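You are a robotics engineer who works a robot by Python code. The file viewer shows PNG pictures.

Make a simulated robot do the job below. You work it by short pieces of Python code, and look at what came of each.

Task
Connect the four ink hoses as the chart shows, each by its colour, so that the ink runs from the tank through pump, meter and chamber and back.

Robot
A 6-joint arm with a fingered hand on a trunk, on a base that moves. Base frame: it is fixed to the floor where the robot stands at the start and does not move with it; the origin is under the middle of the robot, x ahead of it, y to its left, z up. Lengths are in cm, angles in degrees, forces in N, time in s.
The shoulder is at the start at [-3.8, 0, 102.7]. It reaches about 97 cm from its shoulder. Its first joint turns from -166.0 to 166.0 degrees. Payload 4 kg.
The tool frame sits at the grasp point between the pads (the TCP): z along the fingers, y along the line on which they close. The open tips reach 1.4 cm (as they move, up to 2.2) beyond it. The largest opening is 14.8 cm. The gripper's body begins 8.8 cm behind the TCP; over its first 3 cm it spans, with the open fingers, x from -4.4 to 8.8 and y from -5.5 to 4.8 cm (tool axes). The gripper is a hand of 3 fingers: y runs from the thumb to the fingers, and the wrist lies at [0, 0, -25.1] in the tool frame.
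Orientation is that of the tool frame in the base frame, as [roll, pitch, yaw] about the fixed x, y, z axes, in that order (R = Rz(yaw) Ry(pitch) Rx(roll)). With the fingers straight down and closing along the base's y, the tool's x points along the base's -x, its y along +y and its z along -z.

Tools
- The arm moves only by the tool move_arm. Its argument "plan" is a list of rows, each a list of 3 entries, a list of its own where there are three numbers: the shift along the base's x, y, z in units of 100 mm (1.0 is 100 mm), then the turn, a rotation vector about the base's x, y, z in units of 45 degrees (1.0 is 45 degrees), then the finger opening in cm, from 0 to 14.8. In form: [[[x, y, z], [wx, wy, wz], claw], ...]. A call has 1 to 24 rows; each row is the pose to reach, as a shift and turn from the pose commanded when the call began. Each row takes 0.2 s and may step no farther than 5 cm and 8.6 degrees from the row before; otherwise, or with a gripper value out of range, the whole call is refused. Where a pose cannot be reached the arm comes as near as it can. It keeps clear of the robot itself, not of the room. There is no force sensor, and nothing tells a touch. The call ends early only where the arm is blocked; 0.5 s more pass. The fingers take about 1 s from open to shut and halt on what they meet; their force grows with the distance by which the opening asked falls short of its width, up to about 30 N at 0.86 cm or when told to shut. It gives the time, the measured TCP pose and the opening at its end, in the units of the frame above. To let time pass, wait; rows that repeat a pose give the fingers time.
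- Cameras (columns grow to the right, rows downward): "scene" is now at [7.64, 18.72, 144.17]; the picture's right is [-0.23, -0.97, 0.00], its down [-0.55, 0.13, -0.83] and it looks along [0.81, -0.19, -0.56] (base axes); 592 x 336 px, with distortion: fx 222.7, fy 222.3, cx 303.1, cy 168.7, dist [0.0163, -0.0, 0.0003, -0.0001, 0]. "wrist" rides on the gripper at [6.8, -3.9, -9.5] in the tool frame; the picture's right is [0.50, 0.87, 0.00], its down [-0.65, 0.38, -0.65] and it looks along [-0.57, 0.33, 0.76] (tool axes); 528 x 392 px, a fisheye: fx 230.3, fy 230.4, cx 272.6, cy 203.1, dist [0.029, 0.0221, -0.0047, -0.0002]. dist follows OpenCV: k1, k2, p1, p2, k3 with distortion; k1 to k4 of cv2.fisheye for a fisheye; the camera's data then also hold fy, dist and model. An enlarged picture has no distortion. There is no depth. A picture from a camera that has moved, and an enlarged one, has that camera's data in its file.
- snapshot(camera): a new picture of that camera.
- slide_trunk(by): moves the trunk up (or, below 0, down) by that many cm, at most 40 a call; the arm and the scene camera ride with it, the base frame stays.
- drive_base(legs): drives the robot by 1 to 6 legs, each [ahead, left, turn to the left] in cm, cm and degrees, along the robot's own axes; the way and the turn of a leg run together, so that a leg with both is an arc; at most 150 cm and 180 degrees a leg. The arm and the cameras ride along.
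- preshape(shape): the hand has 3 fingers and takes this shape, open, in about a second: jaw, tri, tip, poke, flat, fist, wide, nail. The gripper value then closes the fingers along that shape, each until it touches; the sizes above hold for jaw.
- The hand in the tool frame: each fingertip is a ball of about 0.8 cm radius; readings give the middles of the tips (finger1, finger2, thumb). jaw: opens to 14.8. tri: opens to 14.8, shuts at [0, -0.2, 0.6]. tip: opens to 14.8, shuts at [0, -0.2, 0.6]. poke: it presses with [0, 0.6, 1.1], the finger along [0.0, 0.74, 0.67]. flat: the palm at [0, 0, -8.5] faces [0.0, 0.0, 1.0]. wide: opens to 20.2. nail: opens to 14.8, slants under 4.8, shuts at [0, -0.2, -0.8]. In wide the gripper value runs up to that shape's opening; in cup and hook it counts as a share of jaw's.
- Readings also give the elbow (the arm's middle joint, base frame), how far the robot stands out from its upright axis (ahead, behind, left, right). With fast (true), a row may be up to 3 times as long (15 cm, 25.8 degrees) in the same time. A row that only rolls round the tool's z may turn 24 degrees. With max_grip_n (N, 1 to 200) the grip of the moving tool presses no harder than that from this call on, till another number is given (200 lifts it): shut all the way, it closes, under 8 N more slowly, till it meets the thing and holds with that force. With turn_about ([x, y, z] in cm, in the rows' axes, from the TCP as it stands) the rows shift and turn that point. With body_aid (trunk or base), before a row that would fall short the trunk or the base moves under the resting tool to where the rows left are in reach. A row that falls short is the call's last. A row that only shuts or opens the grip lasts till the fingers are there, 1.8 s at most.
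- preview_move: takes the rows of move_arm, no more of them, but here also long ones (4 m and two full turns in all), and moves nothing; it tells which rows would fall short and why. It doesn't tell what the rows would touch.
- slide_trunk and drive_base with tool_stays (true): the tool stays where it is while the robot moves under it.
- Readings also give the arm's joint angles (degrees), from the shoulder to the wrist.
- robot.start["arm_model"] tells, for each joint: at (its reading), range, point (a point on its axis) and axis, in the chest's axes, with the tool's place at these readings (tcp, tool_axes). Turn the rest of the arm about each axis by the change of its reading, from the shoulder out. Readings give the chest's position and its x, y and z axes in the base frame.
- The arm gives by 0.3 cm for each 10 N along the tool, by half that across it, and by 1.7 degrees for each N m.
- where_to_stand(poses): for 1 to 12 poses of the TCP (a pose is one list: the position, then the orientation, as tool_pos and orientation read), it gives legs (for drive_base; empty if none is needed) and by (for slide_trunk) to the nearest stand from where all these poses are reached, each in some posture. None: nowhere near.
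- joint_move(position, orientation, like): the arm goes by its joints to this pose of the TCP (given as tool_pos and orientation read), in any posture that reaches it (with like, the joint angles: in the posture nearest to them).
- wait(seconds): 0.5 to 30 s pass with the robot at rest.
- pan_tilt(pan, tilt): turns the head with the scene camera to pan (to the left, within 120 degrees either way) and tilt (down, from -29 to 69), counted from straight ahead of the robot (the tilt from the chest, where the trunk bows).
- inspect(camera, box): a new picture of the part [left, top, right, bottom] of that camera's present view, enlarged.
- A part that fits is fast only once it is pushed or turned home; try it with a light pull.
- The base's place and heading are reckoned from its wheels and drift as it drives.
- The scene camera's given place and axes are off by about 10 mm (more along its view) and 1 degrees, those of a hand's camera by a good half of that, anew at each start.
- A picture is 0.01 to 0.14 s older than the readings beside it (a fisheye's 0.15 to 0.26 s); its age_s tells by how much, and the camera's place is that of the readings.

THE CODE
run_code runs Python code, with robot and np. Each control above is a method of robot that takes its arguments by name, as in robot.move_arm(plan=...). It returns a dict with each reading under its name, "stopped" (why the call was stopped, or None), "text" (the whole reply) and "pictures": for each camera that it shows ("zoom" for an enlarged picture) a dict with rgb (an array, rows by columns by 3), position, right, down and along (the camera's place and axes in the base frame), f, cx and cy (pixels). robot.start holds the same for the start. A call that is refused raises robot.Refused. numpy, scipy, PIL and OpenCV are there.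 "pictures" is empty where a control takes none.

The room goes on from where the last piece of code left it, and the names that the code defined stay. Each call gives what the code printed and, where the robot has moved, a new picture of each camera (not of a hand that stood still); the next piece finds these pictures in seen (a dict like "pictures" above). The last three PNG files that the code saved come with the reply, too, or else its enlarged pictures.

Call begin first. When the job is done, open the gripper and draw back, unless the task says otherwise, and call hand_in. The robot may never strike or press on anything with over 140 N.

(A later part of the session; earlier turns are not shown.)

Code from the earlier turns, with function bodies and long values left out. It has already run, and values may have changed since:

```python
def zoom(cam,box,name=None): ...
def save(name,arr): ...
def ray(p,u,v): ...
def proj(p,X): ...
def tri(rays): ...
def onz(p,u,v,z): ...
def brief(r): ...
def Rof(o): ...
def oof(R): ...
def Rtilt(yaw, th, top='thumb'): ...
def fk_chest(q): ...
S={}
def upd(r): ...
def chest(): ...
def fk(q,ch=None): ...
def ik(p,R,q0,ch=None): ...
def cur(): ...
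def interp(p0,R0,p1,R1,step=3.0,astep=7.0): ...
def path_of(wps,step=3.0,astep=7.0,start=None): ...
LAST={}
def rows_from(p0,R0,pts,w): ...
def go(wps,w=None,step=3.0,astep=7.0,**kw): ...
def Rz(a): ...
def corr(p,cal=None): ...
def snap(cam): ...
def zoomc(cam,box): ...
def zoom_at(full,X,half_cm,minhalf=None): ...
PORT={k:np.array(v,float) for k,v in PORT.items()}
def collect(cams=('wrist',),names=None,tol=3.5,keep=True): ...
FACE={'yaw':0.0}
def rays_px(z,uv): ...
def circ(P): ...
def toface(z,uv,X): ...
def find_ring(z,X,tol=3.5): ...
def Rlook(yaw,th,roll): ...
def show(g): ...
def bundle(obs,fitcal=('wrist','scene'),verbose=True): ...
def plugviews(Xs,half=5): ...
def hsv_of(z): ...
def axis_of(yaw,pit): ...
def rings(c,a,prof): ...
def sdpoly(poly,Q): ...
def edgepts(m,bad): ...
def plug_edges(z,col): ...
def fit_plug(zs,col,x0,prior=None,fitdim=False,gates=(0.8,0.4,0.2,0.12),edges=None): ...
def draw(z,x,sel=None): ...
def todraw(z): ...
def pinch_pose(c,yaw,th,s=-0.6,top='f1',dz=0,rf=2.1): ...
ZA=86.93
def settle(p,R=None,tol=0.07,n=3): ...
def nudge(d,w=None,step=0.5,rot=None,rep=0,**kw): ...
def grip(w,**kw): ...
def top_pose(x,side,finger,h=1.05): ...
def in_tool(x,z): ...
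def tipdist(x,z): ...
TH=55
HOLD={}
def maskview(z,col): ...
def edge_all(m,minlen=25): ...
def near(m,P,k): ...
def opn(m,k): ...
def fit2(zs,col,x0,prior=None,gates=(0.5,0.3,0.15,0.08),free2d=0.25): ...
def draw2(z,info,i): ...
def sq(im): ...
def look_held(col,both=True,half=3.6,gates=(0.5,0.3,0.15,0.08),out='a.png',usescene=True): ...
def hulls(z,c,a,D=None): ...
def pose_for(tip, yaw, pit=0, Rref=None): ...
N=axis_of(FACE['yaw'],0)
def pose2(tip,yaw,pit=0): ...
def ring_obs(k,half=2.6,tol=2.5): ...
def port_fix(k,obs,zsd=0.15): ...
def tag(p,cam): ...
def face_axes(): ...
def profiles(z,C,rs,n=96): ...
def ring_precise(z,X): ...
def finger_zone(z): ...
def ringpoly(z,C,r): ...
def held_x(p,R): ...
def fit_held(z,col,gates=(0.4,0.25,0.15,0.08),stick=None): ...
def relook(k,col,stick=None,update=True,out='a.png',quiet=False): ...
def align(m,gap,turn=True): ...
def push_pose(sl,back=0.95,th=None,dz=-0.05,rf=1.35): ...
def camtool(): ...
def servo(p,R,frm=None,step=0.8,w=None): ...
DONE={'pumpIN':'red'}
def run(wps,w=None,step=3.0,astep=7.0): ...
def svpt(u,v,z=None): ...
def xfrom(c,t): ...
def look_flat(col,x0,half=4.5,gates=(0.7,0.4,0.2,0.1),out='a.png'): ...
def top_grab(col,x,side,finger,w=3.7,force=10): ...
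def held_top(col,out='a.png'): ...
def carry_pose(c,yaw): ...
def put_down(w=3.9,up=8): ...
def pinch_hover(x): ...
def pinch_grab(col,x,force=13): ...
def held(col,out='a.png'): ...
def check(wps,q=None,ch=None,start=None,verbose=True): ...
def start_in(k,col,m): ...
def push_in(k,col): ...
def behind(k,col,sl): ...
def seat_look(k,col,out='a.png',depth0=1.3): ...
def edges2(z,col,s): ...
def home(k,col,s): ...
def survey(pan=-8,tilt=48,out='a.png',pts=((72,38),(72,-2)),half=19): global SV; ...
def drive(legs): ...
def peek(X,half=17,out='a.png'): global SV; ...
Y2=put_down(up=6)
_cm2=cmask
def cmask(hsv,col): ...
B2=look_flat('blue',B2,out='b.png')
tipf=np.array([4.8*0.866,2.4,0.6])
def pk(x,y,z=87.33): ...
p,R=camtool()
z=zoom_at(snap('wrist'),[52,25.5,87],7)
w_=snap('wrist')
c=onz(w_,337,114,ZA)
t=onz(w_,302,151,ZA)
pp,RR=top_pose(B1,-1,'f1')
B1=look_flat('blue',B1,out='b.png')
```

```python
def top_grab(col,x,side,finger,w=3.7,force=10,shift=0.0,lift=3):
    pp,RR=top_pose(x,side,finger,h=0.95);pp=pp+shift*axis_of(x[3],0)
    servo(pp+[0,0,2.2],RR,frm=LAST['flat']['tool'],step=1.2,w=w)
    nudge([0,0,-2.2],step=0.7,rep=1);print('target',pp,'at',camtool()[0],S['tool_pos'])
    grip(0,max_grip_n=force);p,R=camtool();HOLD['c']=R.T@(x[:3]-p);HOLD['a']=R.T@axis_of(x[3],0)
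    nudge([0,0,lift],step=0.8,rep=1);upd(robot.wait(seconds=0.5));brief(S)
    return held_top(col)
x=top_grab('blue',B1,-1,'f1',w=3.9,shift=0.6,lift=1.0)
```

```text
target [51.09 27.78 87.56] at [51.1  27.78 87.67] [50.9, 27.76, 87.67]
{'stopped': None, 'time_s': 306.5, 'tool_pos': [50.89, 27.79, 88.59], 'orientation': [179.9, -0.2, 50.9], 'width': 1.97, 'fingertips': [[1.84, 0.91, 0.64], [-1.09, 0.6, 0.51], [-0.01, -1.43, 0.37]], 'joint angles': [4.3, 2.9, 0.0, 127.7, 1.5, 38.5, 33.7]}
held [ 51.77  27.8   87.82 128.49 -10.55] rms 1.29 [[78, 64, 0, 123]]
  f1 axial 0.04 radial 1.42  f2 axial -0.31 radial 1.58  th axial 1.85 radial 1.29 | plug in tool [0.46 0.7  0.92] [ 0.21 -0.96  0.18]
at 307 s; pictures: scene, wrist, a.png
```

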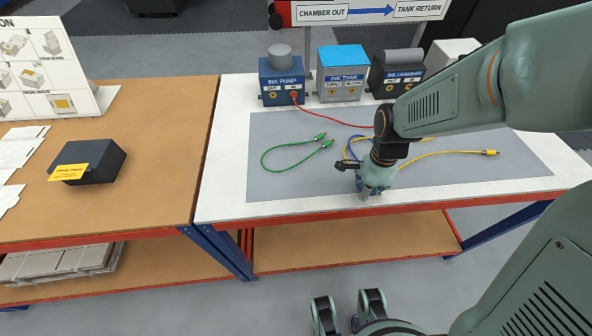

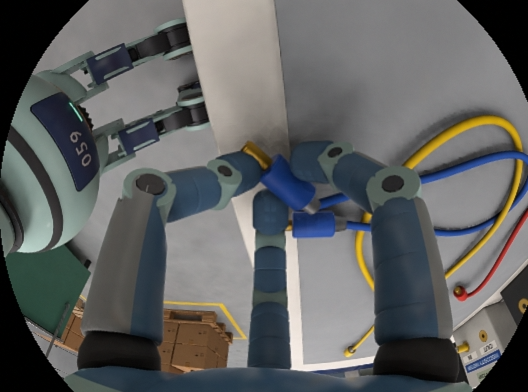

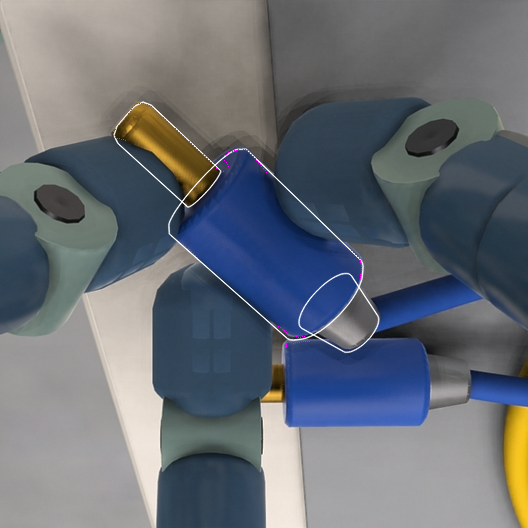

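```python
run([carry_pose([55,33.5,88.2],135)],step=1.0)
B1=put_down(up=5)
pp,RR=top_pose(B2,1,'f1')
run([(pp+[0,0,5],RR)],w=3.9);upd(robot.wait(seconds=0.5))
B2=look_flat('blue',B2,out='b.png')
```

```text
check: maxerr 0.00  min|j5| 38 min elbow 122 dq [3. 1. 0. 2. 1. 1. 2.] j4 max 2 j6 max 38 end [ -5.   6.   0. 122.  -1.  41.  38.]
check: maxerr 0.00  min|j5| 47 min elbow 119 dq [1. 0. 0. 0. 0. 0. 6.] j4 max 3 j6 max 145 end [ 10.   3.   0. 120.   3.  47. 145.]
plug blue [ 53.3   23.5   86.85 172.63  -0.67] rms 0.79 [[166, 58, 39, 0]] score 35
at 316 s; pictures: scene, wrist, b.png
```

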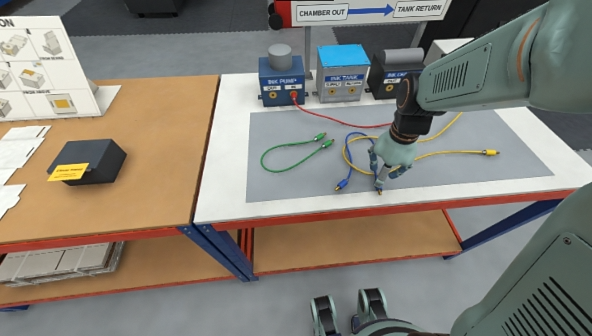

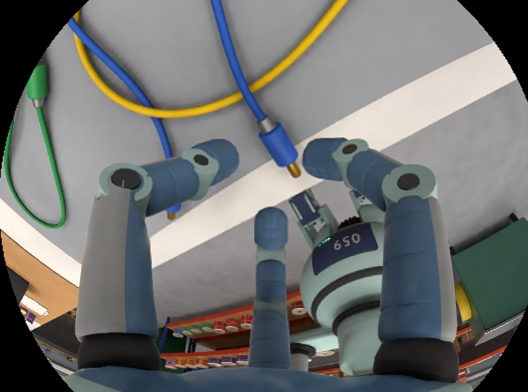

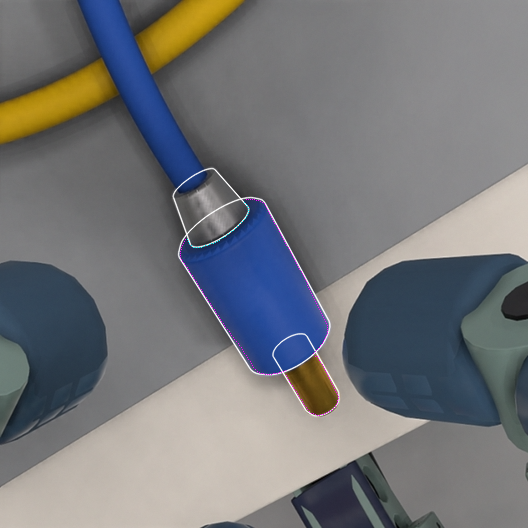

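```python
x=top_grab('blue',B2,1,'f1')
run([carry_pose([58,16,92],215),carry_pose([64.3,10.5,90],255)],step=1.5,astep=6)
upd(robot.wait(seconds=0.5));held_top('blue','b.png');B2=put_down(up=8);print(B2)
run([([60,-8,104],Rtilt(60,0,'f1'))])
z=peek([62,18,87],half=19)
```

```text
target [53.35 23.94 87.56] at [53.2  23.86 87.77] [53.2, 23.79, 87.6]
{'stopped': None, 'time_s': 322.3, 'tool_pos': [53.12, 23.75, 90.61], 'orientation': [-179.8, 0.2, -66.9], 'width': 2.06, 'fingertips': [[1.87, 1.0, 0.49], [-1.2, 0.67, 0.57], [-0.02, -1.21, 0.39]], 'joint angles': [10.4, 4.1, 0.0, 121.6, 3.1, 43.6, 144.6]}
held [ 53.49  23.13  89.7  166.14   1.56] rms 1.07 [[71, 51, 50, 139]]
  f1 axial 0.19 radial 1.48  f2 axial 1.77 radial 1.26  th axial -0.44 radial 1.51 | plug in tool [0.84 0.   0.9 ] [-0.6   0.8  -0.03]
check: maxerr 0.00  min|j5| 44 min elbow 93 dq [2. 2. 0. 3. 0. 1. 9.] j4 max 5 j6 max 145 end [24. 22.  0. 93.  5. 56. 42.]
held [  64.35   10.55   90.25 -105.69   -0.74] rms 0.90 [[71, 48, 51, 124]]
  f1 axial 0.26 radial 1.40  f2 axial 1.77 radial 1.23  th axial -0.54 radial 1.50 | plug in tool [ 0.84 -0.    0.77] [-0.61  0.79  0.01]
[  64.35   10.6    86.93 -105.82    0.  ]
check: maxerr 0.00  min|j5| 62 min elbow 63 dq [2. 2. 0. 4. 0. 2. 9.] j4 max 7 j6 max 44 end [ 43.  28.   0.  63.   7.  81. -44.]
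at 334 s; pictures: scene, wrist, b.png, a.png
```

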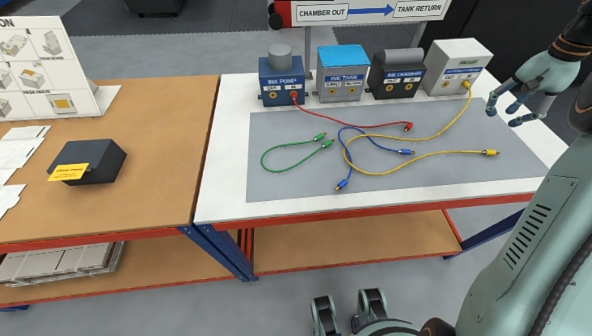

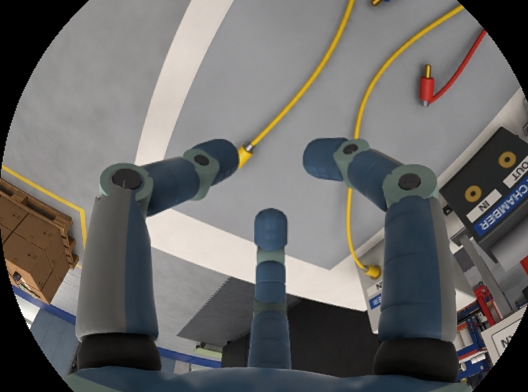

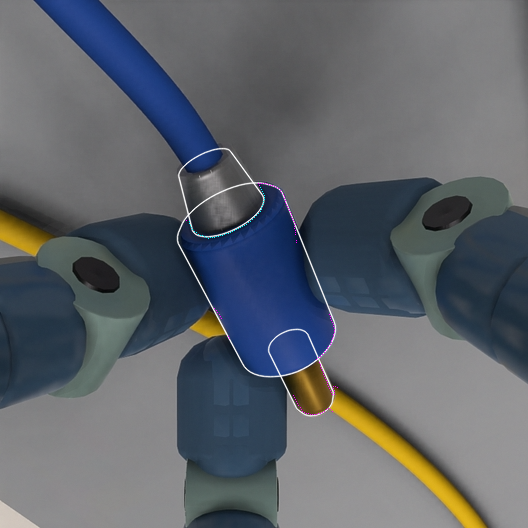

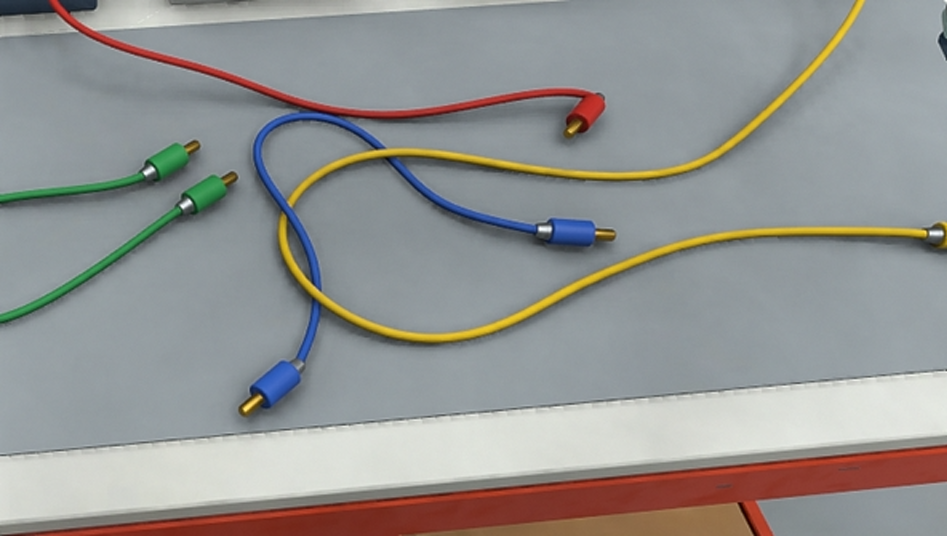

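```python
run([([58,5,104],Rtilt(90,0,'f1'))]);drive([[0,-18,0]])
pp,RR=top_pose(Y2,-1,'f1')
run([(pp+[0,0,10],RR),(pp+[0,0,5],RR)],w=3.9);upd(robot.wait(seconds=0.5))
Y2=look_flat('yellow',Y2,out='b.png')
x=top_grab('yellow',Y2,-1,'f1')
```

```text
check: maxerr 0.00  min|j5| 72 min elbow 63 dq [2. 4. 0. 7. 0. 3. 5.] j4 max 8 j6 max 65 end [ 33.  12.   0.  88.   6.  72. -65.]
base [17.54, 12.4, -0.1] None [58.01, -13.06, 104.0] 3.91
check: maxerr 0.00  min|j5| 59 min elbow 84 dq [0. 2. 0. 2. 0. 3. 7.] j4 max 7 j6 max 151 end [  33.   23.    0.   88.    7.   59. -151.]
plug yellow [  60.19  -15.69   86.93 -101.15    1.46] rms 0.33 [[170, 88, 0, 0]] score 36
target [ 60.63 -15.77  87.56] at [ 60.4  -16.05  87.65] [60.35, -16.17, 87.68]
{'stopped': None, 'time_s': 346.8, 'tool_pos': [60.41, -16.0, 90.31], 'orientation': [-180.0, 0.1, -161.1], 'width': 1.87, 'fingertips': [[1.84, 0.95, 0.59], [-1.06, 0.56, 0.43], [-0.02, -1.48, 0.45]], 'joint angles': [33.3, 24.5, 0.0, 90.9, 7.2, 55.8, -145.7]}
held [ 59.94 -15.44  89.58 -92.16   1.1 ] rms 0.60 [[79, 52, 0, 81]]
  f1 axial 0.26 radial 1.46  f2 axial -0.41 radial 1.46  th axial 1.86 radial 1.22 | plug in tool [0.4  0.67 0.83] [ 0.36 -0.93 -0.02]
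at 347 s; pictures: scene, wrist, b.png, a.png
```

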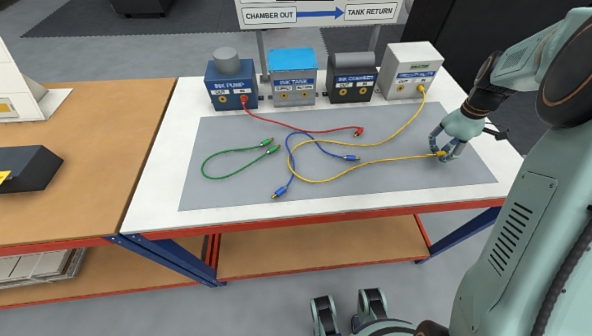

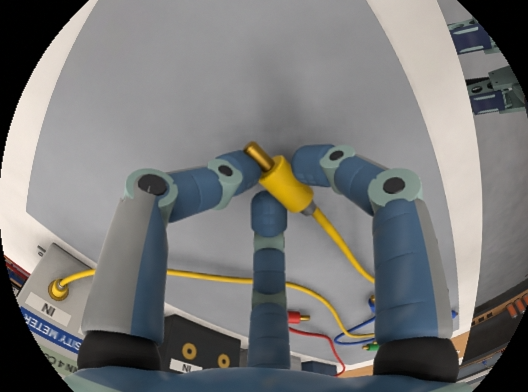

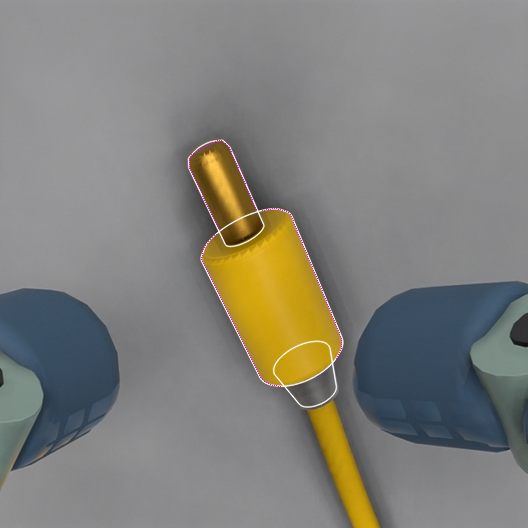

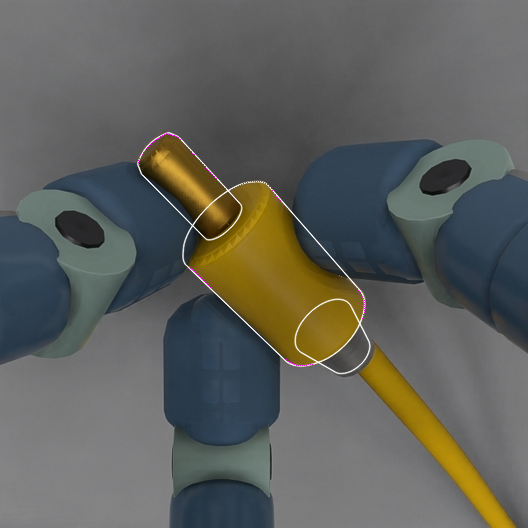

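```python
run([carry_pose([57,-10,101],-110),carry_pose([53,0,116],-160)],step=2,astep=6)
drive([[0,18,0]])
run([carry_pose([53,24,121],-215)],step=2,astep=6)
upd(robot.wait(seconds=0.5));peek([60,26,90],half=19,out='b.png')
drive([[0,18,0]])
run([carry_pose([55,44,119],-255)],step=2,astep=6)
upd(robot.wait(seconds=0.5));peek([60,30,90],half=19)
```

```text
check: maxerr 0.00  min|j5| 56 min elbow 89 dq [1. 3. 0. 1. 0. 3. 8.] j4 max 7 j6 max 146 end [ 23.  -6.   0.  89.   4.  87. -64.]
base [17.28, 29.73, 0.2] None [52.92, 16.97, 116.94] 1.9
check: maxerr 0.00  min|j5| 87 min elbow 83 dq [1. 0. 0. 1. 0. 1. 8.] j4 max 4 j6 max 64 end [12. -9.  0. 83.  2. 95.  3.]
base [17.19, 47.33, 0.5] None [51.91, 41.39, 122.01] 1.89
check: maxerr 0.00  min|j5| 92 min elbow 83 dq [1. 0. 0. 0. 0. 1. 8.] j4 max 2 j6 max 48 end [ 7. -6.  0. 84.  1. 92. 48.]
at 361 s; pictures: scene, wrist, b.png, a.png
```

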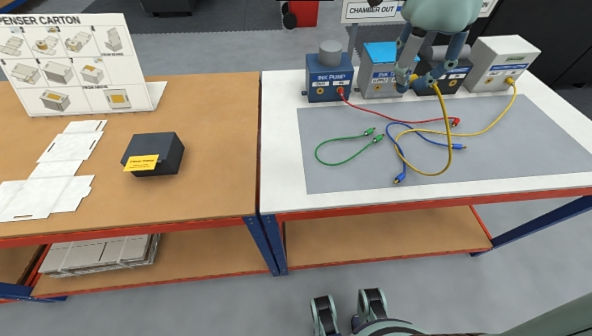

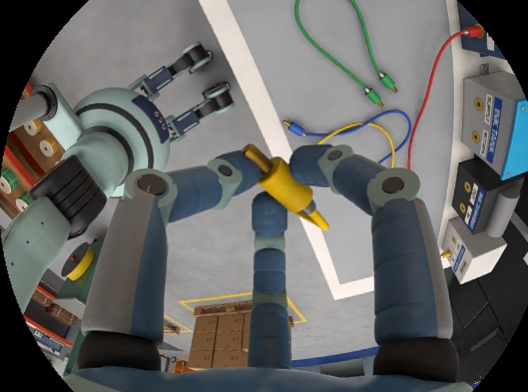

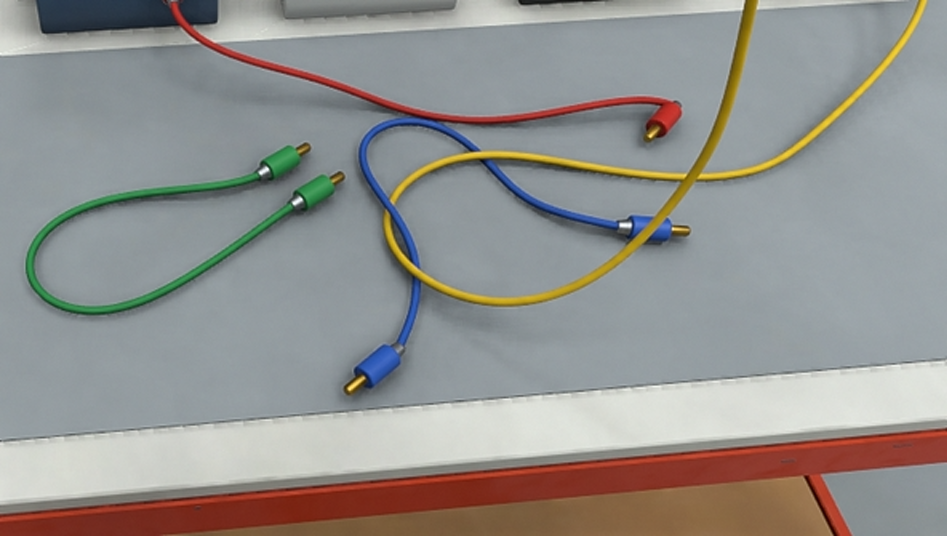

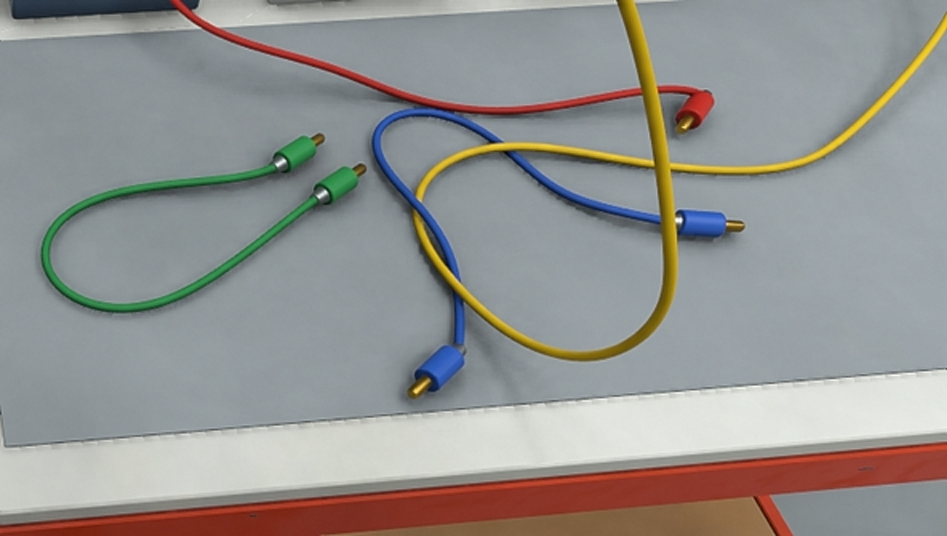

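```python
run([carry_pose([60,46,121],-268)],step=2,astep=6)
drive([[0,24,0]])
upd(robot.pan_tilt(pan=-25,tilt=55));upd(robot.wait(seconds=0.5));peek([60,42,90],half=21,out='b.png')
run([carry_pose([63,74,108],-280)],step=2,astep=6)
upd(robot.wait(seconds=0.5));peek([60,45,90],half=21)
```

```text
check: maxerr 0.00  min|j5| 92 min elbow 69 dq [2. 4. 0. 8. 0. 3. 9.] j4 max 1 j6 max 66 end [ 2.  3.  0. 69.  0. 98. 66.]
base [17.45, 71.02, 0.4] None [58.93, 69.88, 122.24] 2.02
check: maxerr 0.00  min|j5| 78 min elbow 68 dq [1. 2. 0. 4. 0. 4. 4.] j4 max 1 j6 max 84 end [-4.  7.  0. 84. -1. 78. 84.]
at 369 s; pictures: scene, wrist, b.png, a.png
```

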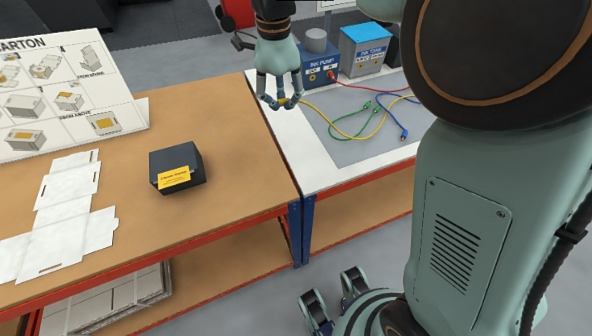

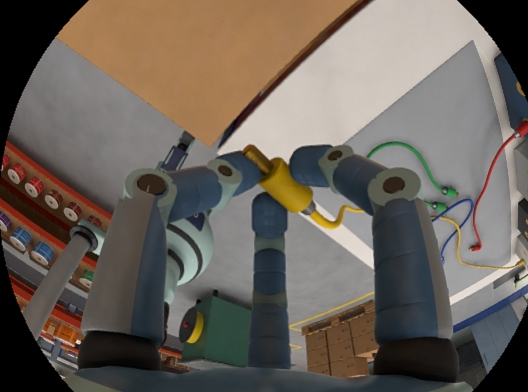

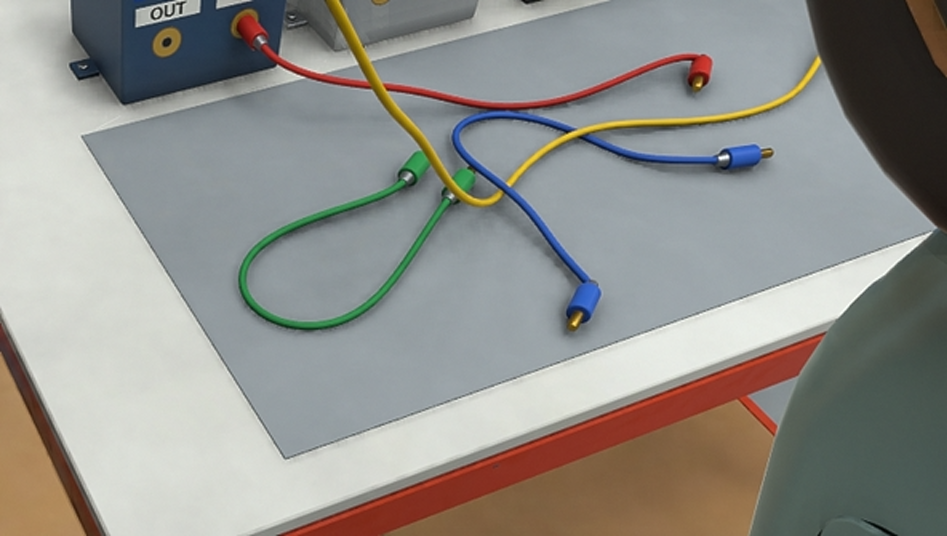

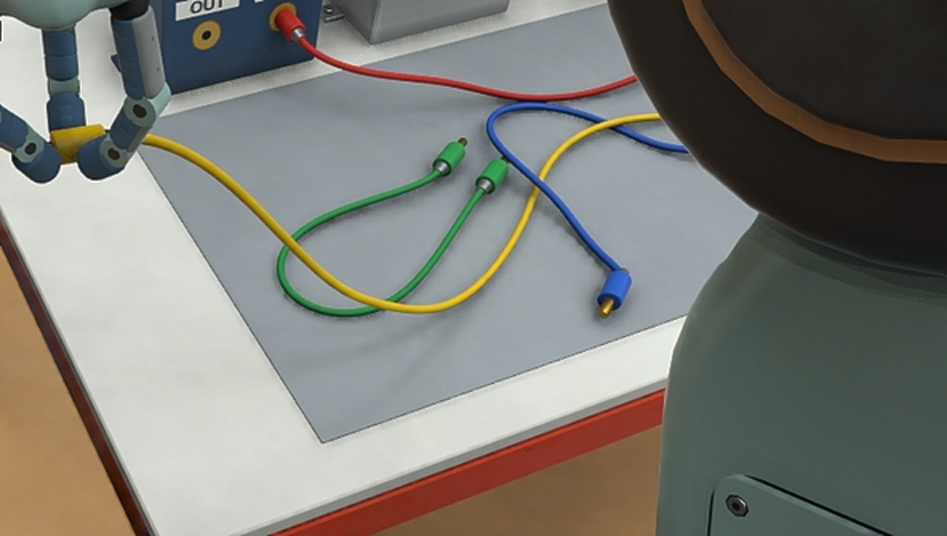

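```python
run([carry_pose([69,72,98],-305),carry_pose([76,64,92],-340),carry_pose([78,58,90],-362)],step=1.5,astep=6)
upd(robot.wait(seconds=0.5));held_top('yellow','b.png');Y2=put_down(up=5);upd(robot.wait(seconds=0.5));Y2=look_flat('yellow',Y2,out='c.png');brief(S)
```

```text
check: maxerr 0.00  min|j5| 68 min elbow 53 dq [2. 4. 0. 5. 0. 3. 6.] j4 max 2 j6 max 149 end [ 12.  43.   0.  53.   2.  74. 149.]
held [77.85 58.12 90.19 -0.6   1.83] rms 0.44 [[71, 48, 0, 85]]
  f1 axial 0.21 radial 1.46  f2 axial -0.42 radial 1.47  th axial 1.85 radial 1.02 | plug in tool [0.31 0.69 0.85] [ 0.34 -0.94 -0.04]
plug yellow [ 77.92  58.09  86.89 -11.29   2.37] rms 0.39 [[164, 83, 0, 0]] score 35
{'stopped': None, 'time_s': 378.8, 'tool_pos': [78.3, 58.56, 92.76], 'orientation': [179.7, 0.2, -70.9], 'width': 3.84, 'fingertips': [[2.43, 1.43, 0.6], [-2.39, 1.42, 0.63], [0.02, -2.82, 0.52]], 'joint angles': [12.2, 42.0, 0.0, 51.7, 2.3, 76.2, 149.0]}
at 379 s; pictures: scene, wrist, b.png, c.png
```

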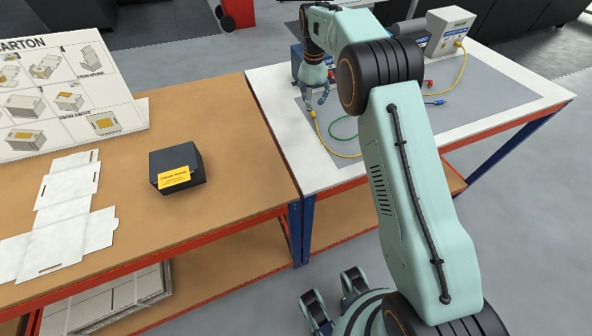

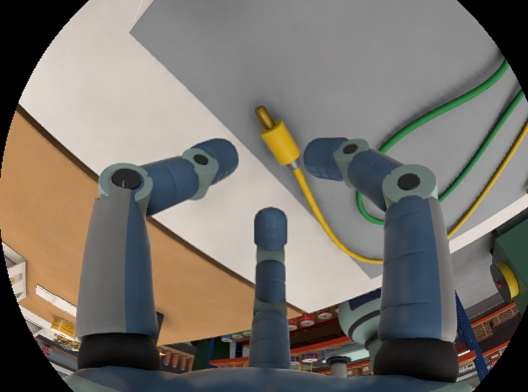

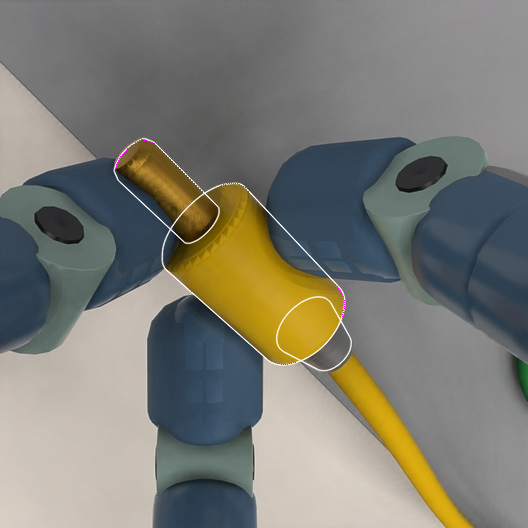

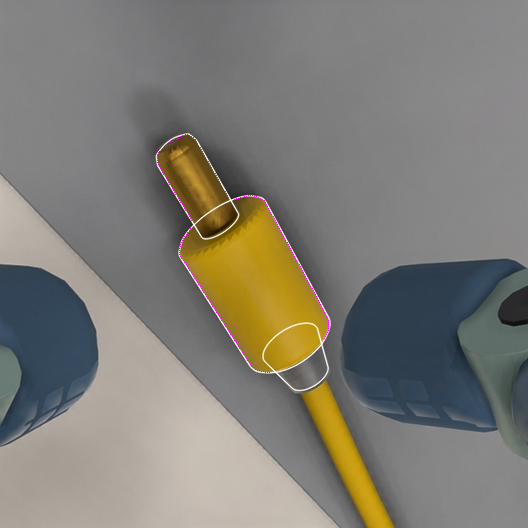

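```python
run([([72,58,101],Rtilt(-40,10,'f1'))]);drive([[1,14,0]])
ph,RR=pinch_hover(Y2)
wps=[([72,60,100],Rtilt(0,25,'f1')),(ph+[0,0,4],RR),(ph,RR)]
e=check(wps);pq=pinch_pose([Y2[0],Y2[1],ZA],Y2[3],TH);check(wps+[pq])
run(wps,w=3.6,step=2,astep=5);upd(robot.wait(seconds=0.5));Y2=look_flat('yellow',Y2,out='c.png')
```

```text
check: maxerr 0.00  min|j5| 63 min elbow 52 dq [0. 3. 0. 3. 1. 2. 7.] j4 max 3 j6 max 149 end [12. 20.  0. 78. -3. 63. 90.]
base [17.64, 84.62, 0.8] None [72.95, 72.27, 100.97] 3.84
check: maxerr 0.00  min|j5| 19 min elbow 78 dq [ 3.  2.  0.  6. 33.  9. 31.] j4 max 139 j6 max 90 end [ 30.  25.   0. 112. 139.  27. -88.]
check: maxerr 0.00  min|j5| 19 min elbow 78 dq [ 3.  3.  0.  6. 33.  9. 31.] j4 max 142 j6 max 90 end [ 29.  30.   0. 107. 142.  27. -90.]
check: maxerr 0.00  min|j5| 19 min elbow 78 dq [ 3.  2.  0.  6. 33.  9. 31.] j4 max 139 j6 max 90 end [ 30.  25.   0. 112. 139.  27. -88.]
Traceback (most recent call last):
  File "code69", line 6, in <module>
    run(wps,w=3.6,step=2,astep=5);upd(robot.wait(seconds=0.5));Y2=look_flat('yellow',Y2,out='c.png')
    ~~~^^^^^^^^^^^^^^^^^^^^^^^^^^
  File "code41", line 6, in run
    raise RuntimeError('path not good')
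RuntimeError: path not good
at 383 s; pictures: scene, wrist
```

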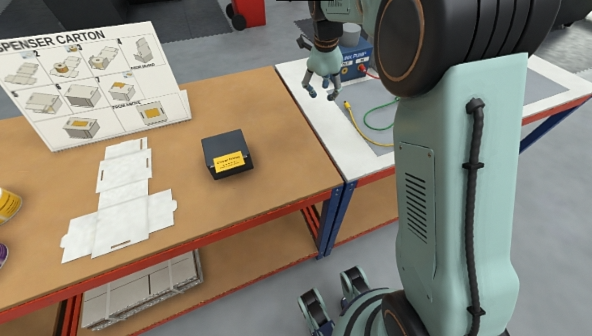

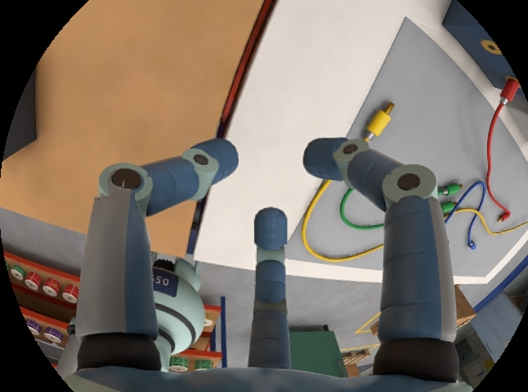

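```python
def run(wps,w=None,step=3.0,astep=7.0):
    e=check(wps)
    if e[0]<0.1 and e[2]<45 and e[1]>12:
        s=min(1,15/max(e[2],1));return go(wps,w=w,step=min(step,3*s),astep=min(astep,7*s))
    raise RuntimeError('path not good')
run(wps,w=3.6);upd(robot.wait(seconds=0.5));Y2=look_flat('yellow',Y2,out='c.png')
x=pinch_grab('yellow',Y2)
```

```text
check: maxerr 0.00  min|j5| 19 min elbow 78 dq [ 3.  2.  0.  6. 33.  9. 31.] j4 max 139 j6 max 90 end [ 30.  25.   0. 112. 139.  27. -88.]
plug yellow [ 77.83  58.2   86.96 -11.15   0.02] rms 0.70 [[126, 49, 28, 22]] score 34
plug yellow [ 77.92  58.35  86.95 -11.55  -1.01] rms 0.66 [[116, 50, 39, 37]] score 34
left to go [-0.19 -0.07 -0.39]
{'stopped': None, 'time_s': 396.9, 'tool_pos': [77.63, 58.14, 92.21], 'orientation': [144.7, -45.0, 33.4], 'width': 2.39, 'fingertips': [[0.94, 0.54, 0.23], [-1.43, 0.72, 0.43], [-0.07, -1.72, 0.59]], 'joint angles': [29.3, 25.6, 0.0, 106.5, 133.4, 23.0, -80.9]}
held [ 78.16  58.15  90.99 -13.83  -1.57] rms 0.66 [[55, 40, 53, 123]]
  f1 axial 0.15 radial 1.94  f2 axial -0.72 radial 1.43  th axial -0.72 radial 1.38 | plug in tool [-0.51 -0.35  1.19] [0.46 0.31 0.83]
at 397 s; pictures: scene, wrist, c.png, b.png, a.png
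```

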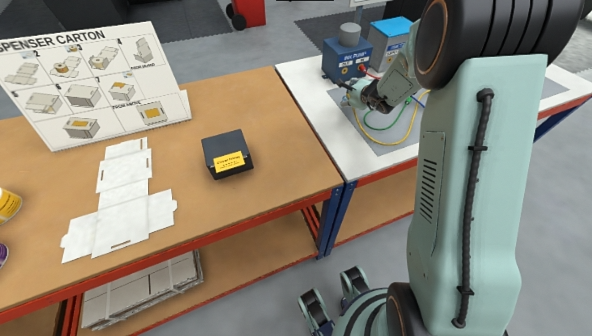

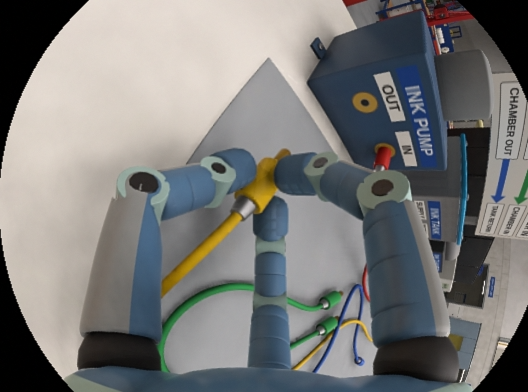

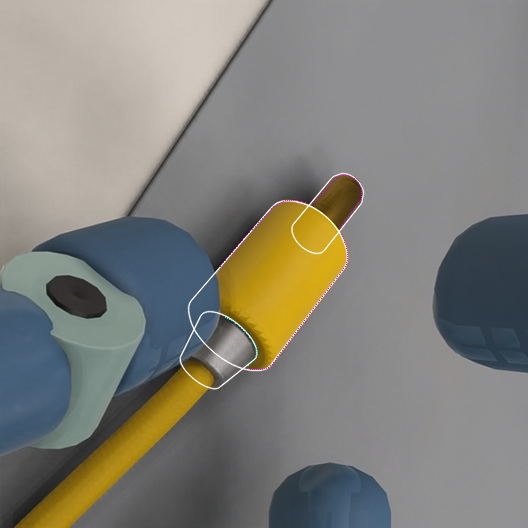

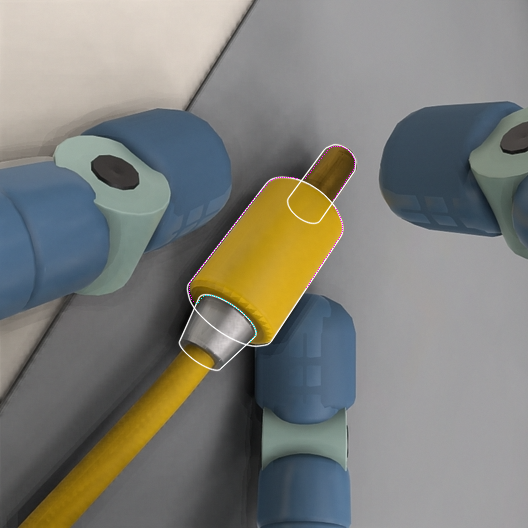

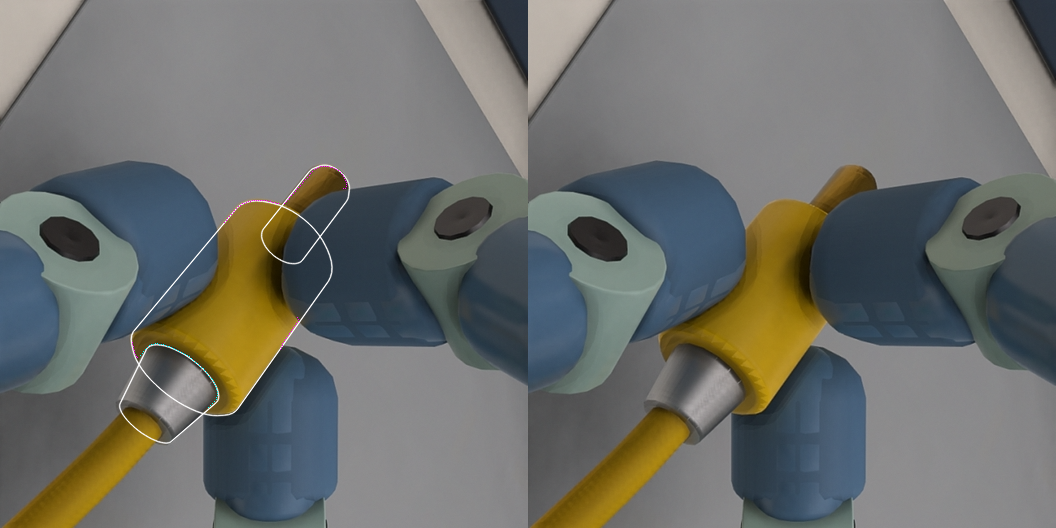

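```python
k='pumpOUT';col='yellow'
drive([[0,-5,0]])
def approach(k,col,via=()):
    wps=list(via)+[pose2(PORT[k]-4.5*N+[0,0,0.3],FACE['yaw'])]
    check(wps+[pose2(PORT[k]+2.0*N,FACE['yaw'])])
    run(wps,step=1.5,astep=4);upd(robot.wait(seconds=0.5))
    m=relook(k,col,out='b.png')
    if m['rp'] is None or m['rp']['n']<100: raise RuntimeError('ring not seen well')
    print('map shift',m['C']-PORT[k]);PORT[k]=m['C'].copy();align(m,2.2);return relook(k,col)
m=approach(k,col)
```

```text
base [17.99, 79.78, 0.8] None [77.57, 53.08, 92.22] 2.39
check: maxerr 0.00  min|j5| 23 min elbow 66 dq [ 1.  4.  0.  8. 13.  3. 10.] j4 max 133 j6 max 81 end [ 29.  46.   0.  66.  82.  26. -33.]
check: maxerr 0.00  min|j5| 23 min elbow 84 dq [ 1.  4.  0.  8. 13.  3. 10.] j4 max 133 j6 max 81 end [ 32.  37.   0.  84.  99.  29. -53.]
gap 3.85 left 0.59 up -0.19 | yaw 0.2 pit 0.5 | ring [93.19 51.15 91.34] 144 | fit 0.85 [54, 42, 54, 129] in tool [-0.54 -0.31  1.25] tool [85.64 50.84 92.72]
map shift [-0.52  0.63  0.05]
gap 2.36 left -0.17 up 0.00 | yaw 0.2 pit 0.4 | ring [93.23 51.17 91.32] 144 | fit 0.90 [62, 42, 54, 126] in tool [-0.52 -0.31  1.23] tool [87.21 51.54 92.49]
at 402 s; pictures: scene, wrist, b.png, a.png
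```

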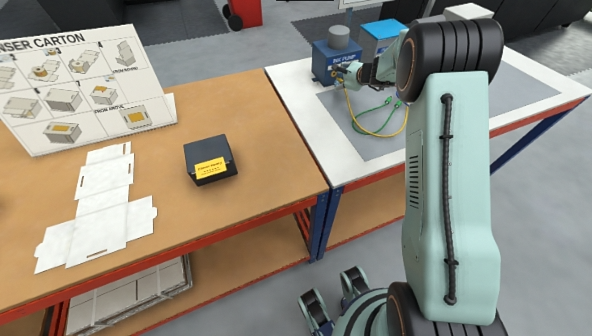

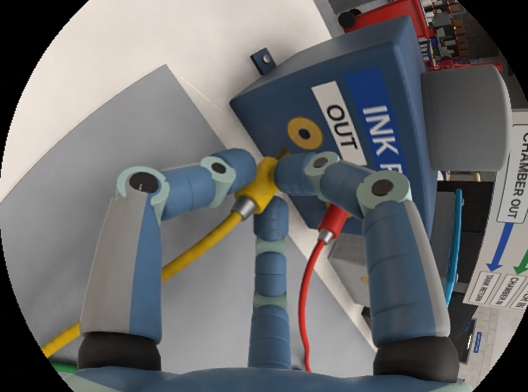

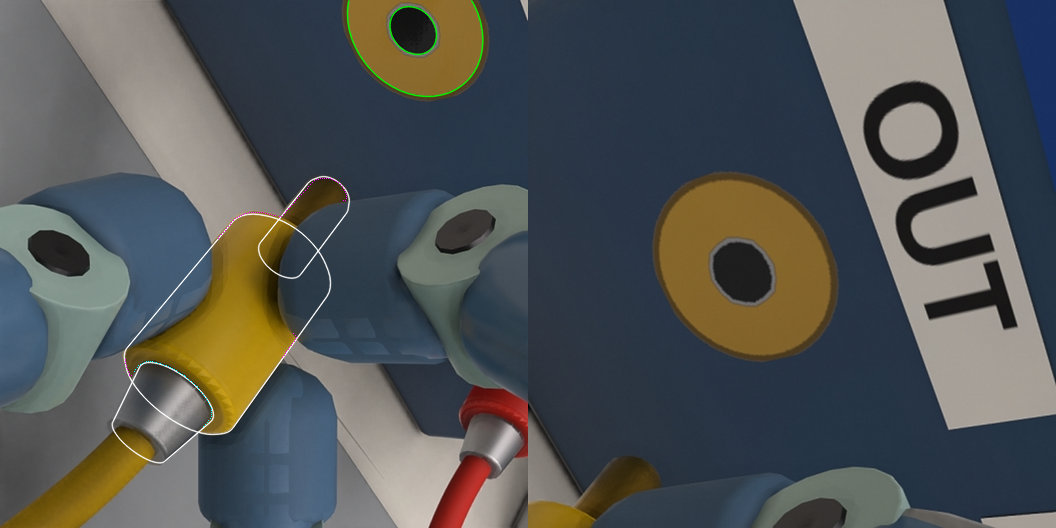

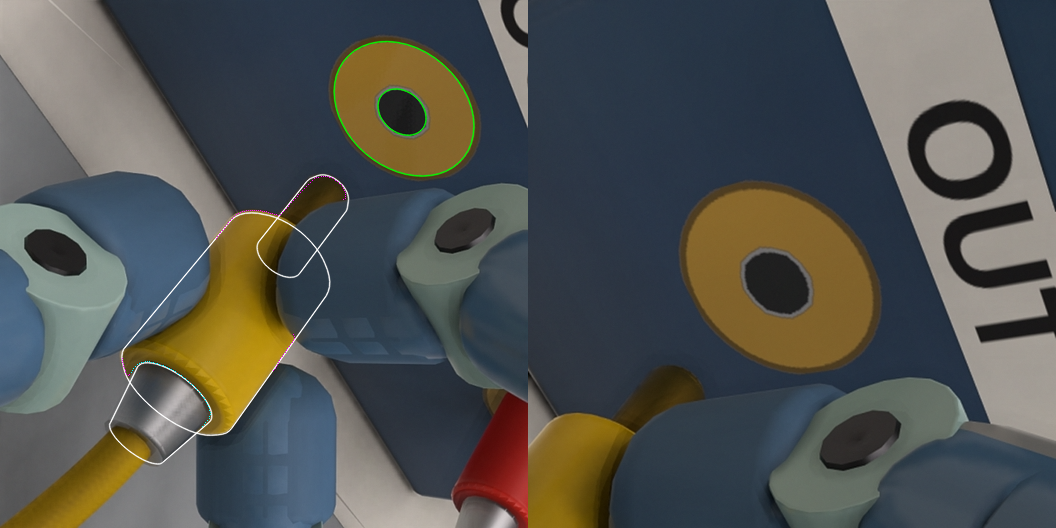

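```python
m=start_in(k,col,m)
import os
for n_ in('b.png','c.png'): os.remove(n_)
```

```text
gap 0.95 left 0.01 up -0.09 | yaw 0.7 pit 1.3 | ring [93.25 51.06 91.33] 95 | fit 1.04 [40, 14, 54, 149] in tool [-0.49 -0.31  1.21] tool [88.63 51.14 92.52]
gap 0.21 left 0.04 up 0.07 | yaw 1.2 pit 1.4 | ring [93.34 51.13 91.42] 85 | fit 0.96 [43, 3, 53, 145] in tool [-0.48 -0.32  1.21] tool [89.46 51.12 92.44]
gap -0.47 left -0.06 up -0.07 | yaw 1.0 pit 0.5 | ring [93.31 51.12 91.38] 67 | fit 0.77 [29, 0, 55, 142] in tool [-0.48 -0.31  1.21] tool [90.11 51.21 92.58]
{'stopped': None, 'time_s': 406.8, 'tool_pos': [90.2, 51.09, 92.62], 'orientation': [143.3, -46.0, 46.0], 'width': 2.19, 'fingertips': [[0.94, 0.41, 0.19], [-1.33, 0.89, 0.54], [-0.07, -1.72, 0.59]], 'joint angles': [29.0, 42.1, 0.0, 73.1, 88.7, 25.6, -40.3]}
at 407 s; pictures: scene, wrist, a.png
```

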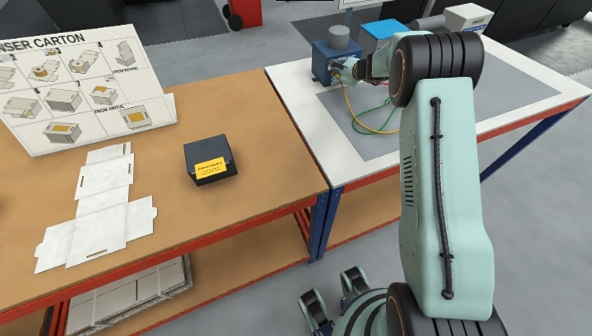

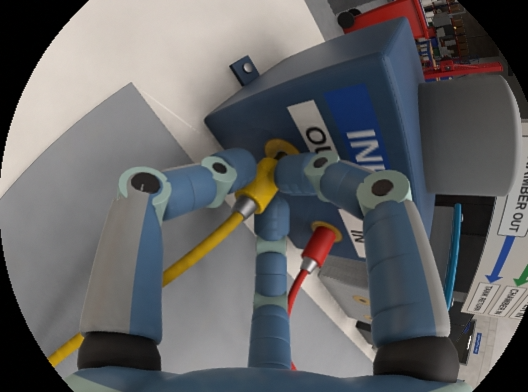

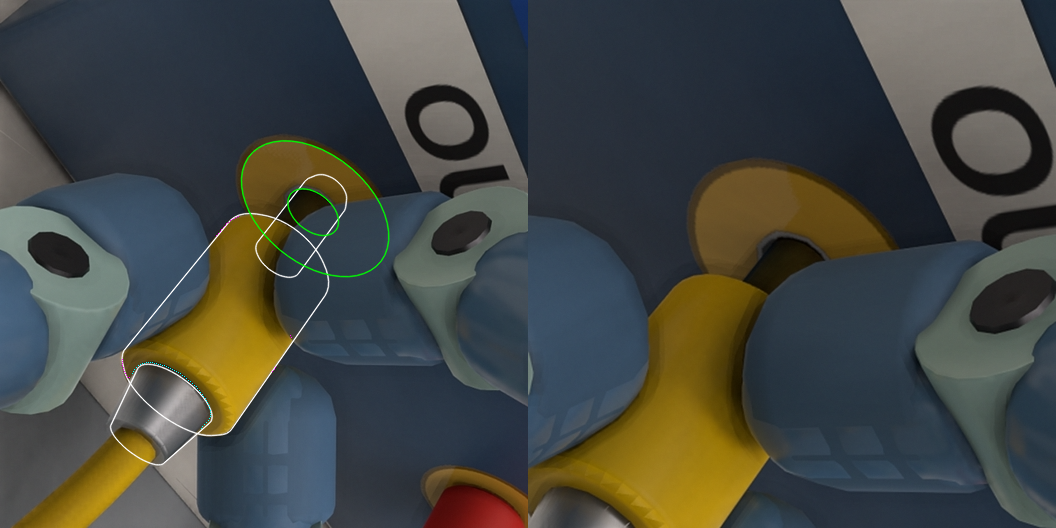

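```python
sl=push_in(k,col);s=behind(k,col,sl);sl=home(k,col,s)
os.remove('c.png')
```

```text
gap -0.86 left 0.04 up 0.05 | yaw 1.9 pit -0.4 | ring [93.33 51.12 91.41] 65 | fit 0.95 [13, 0, 55, 162] in tool [-0.56 -0.31  1.19] tool [90.57 51.08 92.57]
gap -1.14 left 0.12 up 0.01 | yaw 0.1 pit -0.0 | ring [93.29 51.13 91.39] 60 | fit 0.72 [11, 0, 55, 145] in tool [-0.64 -0.36  1.16] tool [90.89 51.09 92.64]
pumpOUT depth 1.14 yaw 1.3 pit 0.4 ring [93.15 51.24 91.41] 66 fit 0.53 [196, 0, 64, 47]
pumpOUT depth 1.18 yaw 1.4 pit 0.6 ring [93.28 51.17 91.4 ] 64 fit 0.64 [163, 0, 64, 78]
rest [ 0.1  -0.12 -0.01]
pumpOUT depth 0.95 yaw -1.0 pit 1.2 ring [93.24 51.06 91.31] 96 fit 0.43 [119, 0, 0, 50]
  f1 axial -1.40 radial 1.54  f2 axial -2.23 radial 1.41  th axial -2.28 radial 0.78 | plug in tool [ 0.46 -0.06  2.54] [0.49 0.31 0.81]
pumpOUT depth 1.01 yaw -1.1 pit 4.2 ring [93.28 51.1  91.38] 74 fit 0.56 [92, 0, 14, 129]
  cmd 1.2 moved [ 0.55  0.08 -0.04] 1.22
pumpOUT depth 1.58 yaw -0.2 pit 2.5 ring [93.21 51.11 91.44] 67 fit 0.51 [91, 0, 13, 128]
  cmd 1.7 moved [1.11 0.01 0.14] 1.28
pumpOUT depth 1.66 yaw 0.7 pit 3.1 ring [93.27 51.13 91.43] 77 fit 0.56 [224, 0, 61, 12]
at 427 s; pictures: scene, wrist, b.png, a.png
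```

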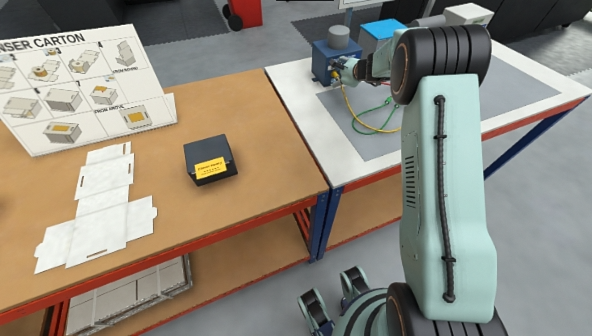

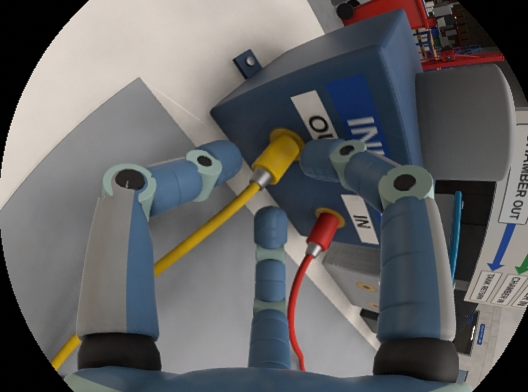

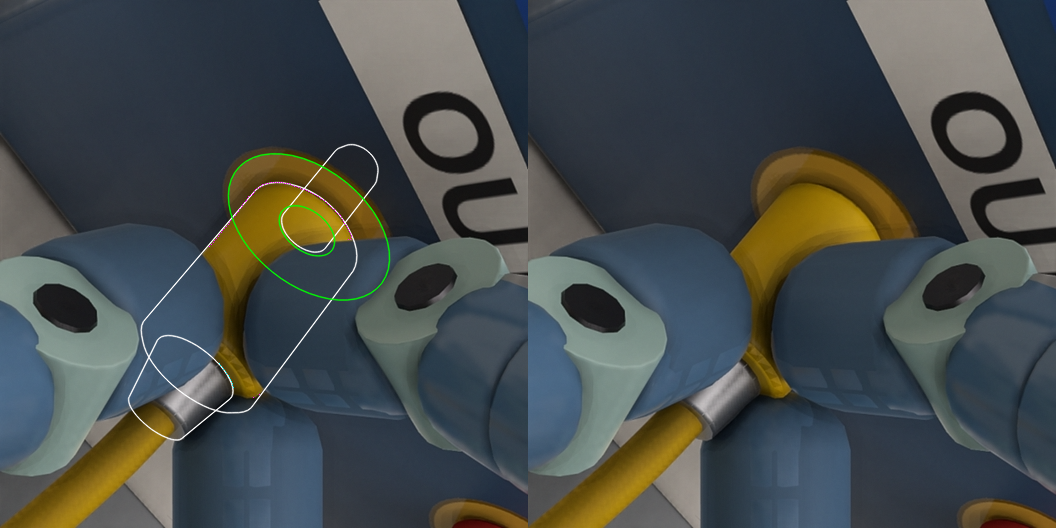

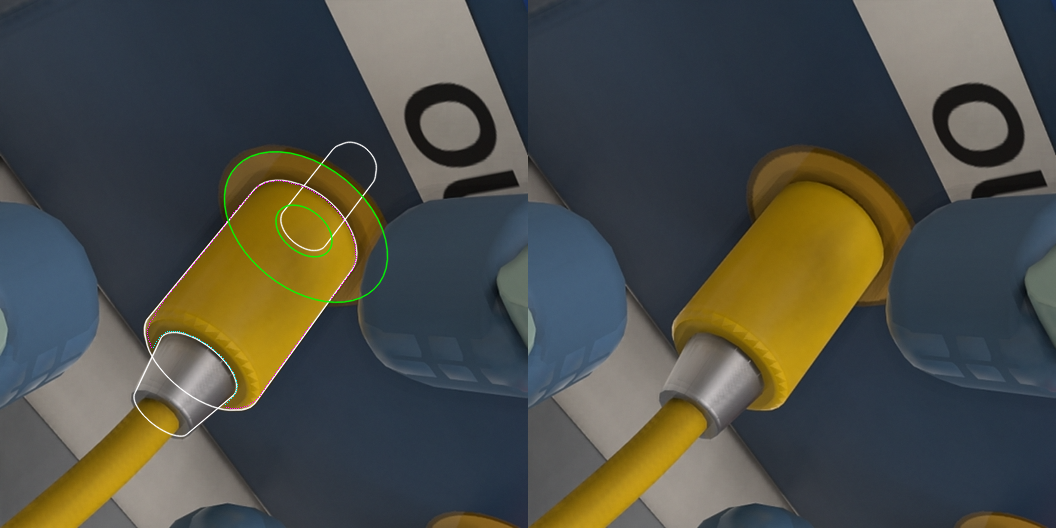

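```python
DONE['pumpOUT']='yellow'
def park_pose():
    b=S['robot x, y, heading'];return ([b[0]+40,b[1]-26,115],Rtilt(-20,10,'f1'))
def retreat():
    p0,R0=cur();run([(p0+[-3,0,5],R0),(p0+[-13,0,14],Rtilt(-5,25,'f1')),park_pose()],w=3.9)
retreat();drive([[0,-48,-0.8]])
f=survey(pan=-15,tilt=50,pts=((70,40),(72,0)),half=20)
```

```text
check: maxerr 0.00  min|j5| 24 min elbow 67 dq [ 1.  4.  0.  5. 22. 10. 22.] j4 max 91 j6 max 42 end [38.  4.  0. 81. 10. 77. 42.]
base [17.91, 31.99, 0.1] None [57.65, 5.26, 114.94] 3.87
at 438 s; pictures: scene, wrist, a.png
```

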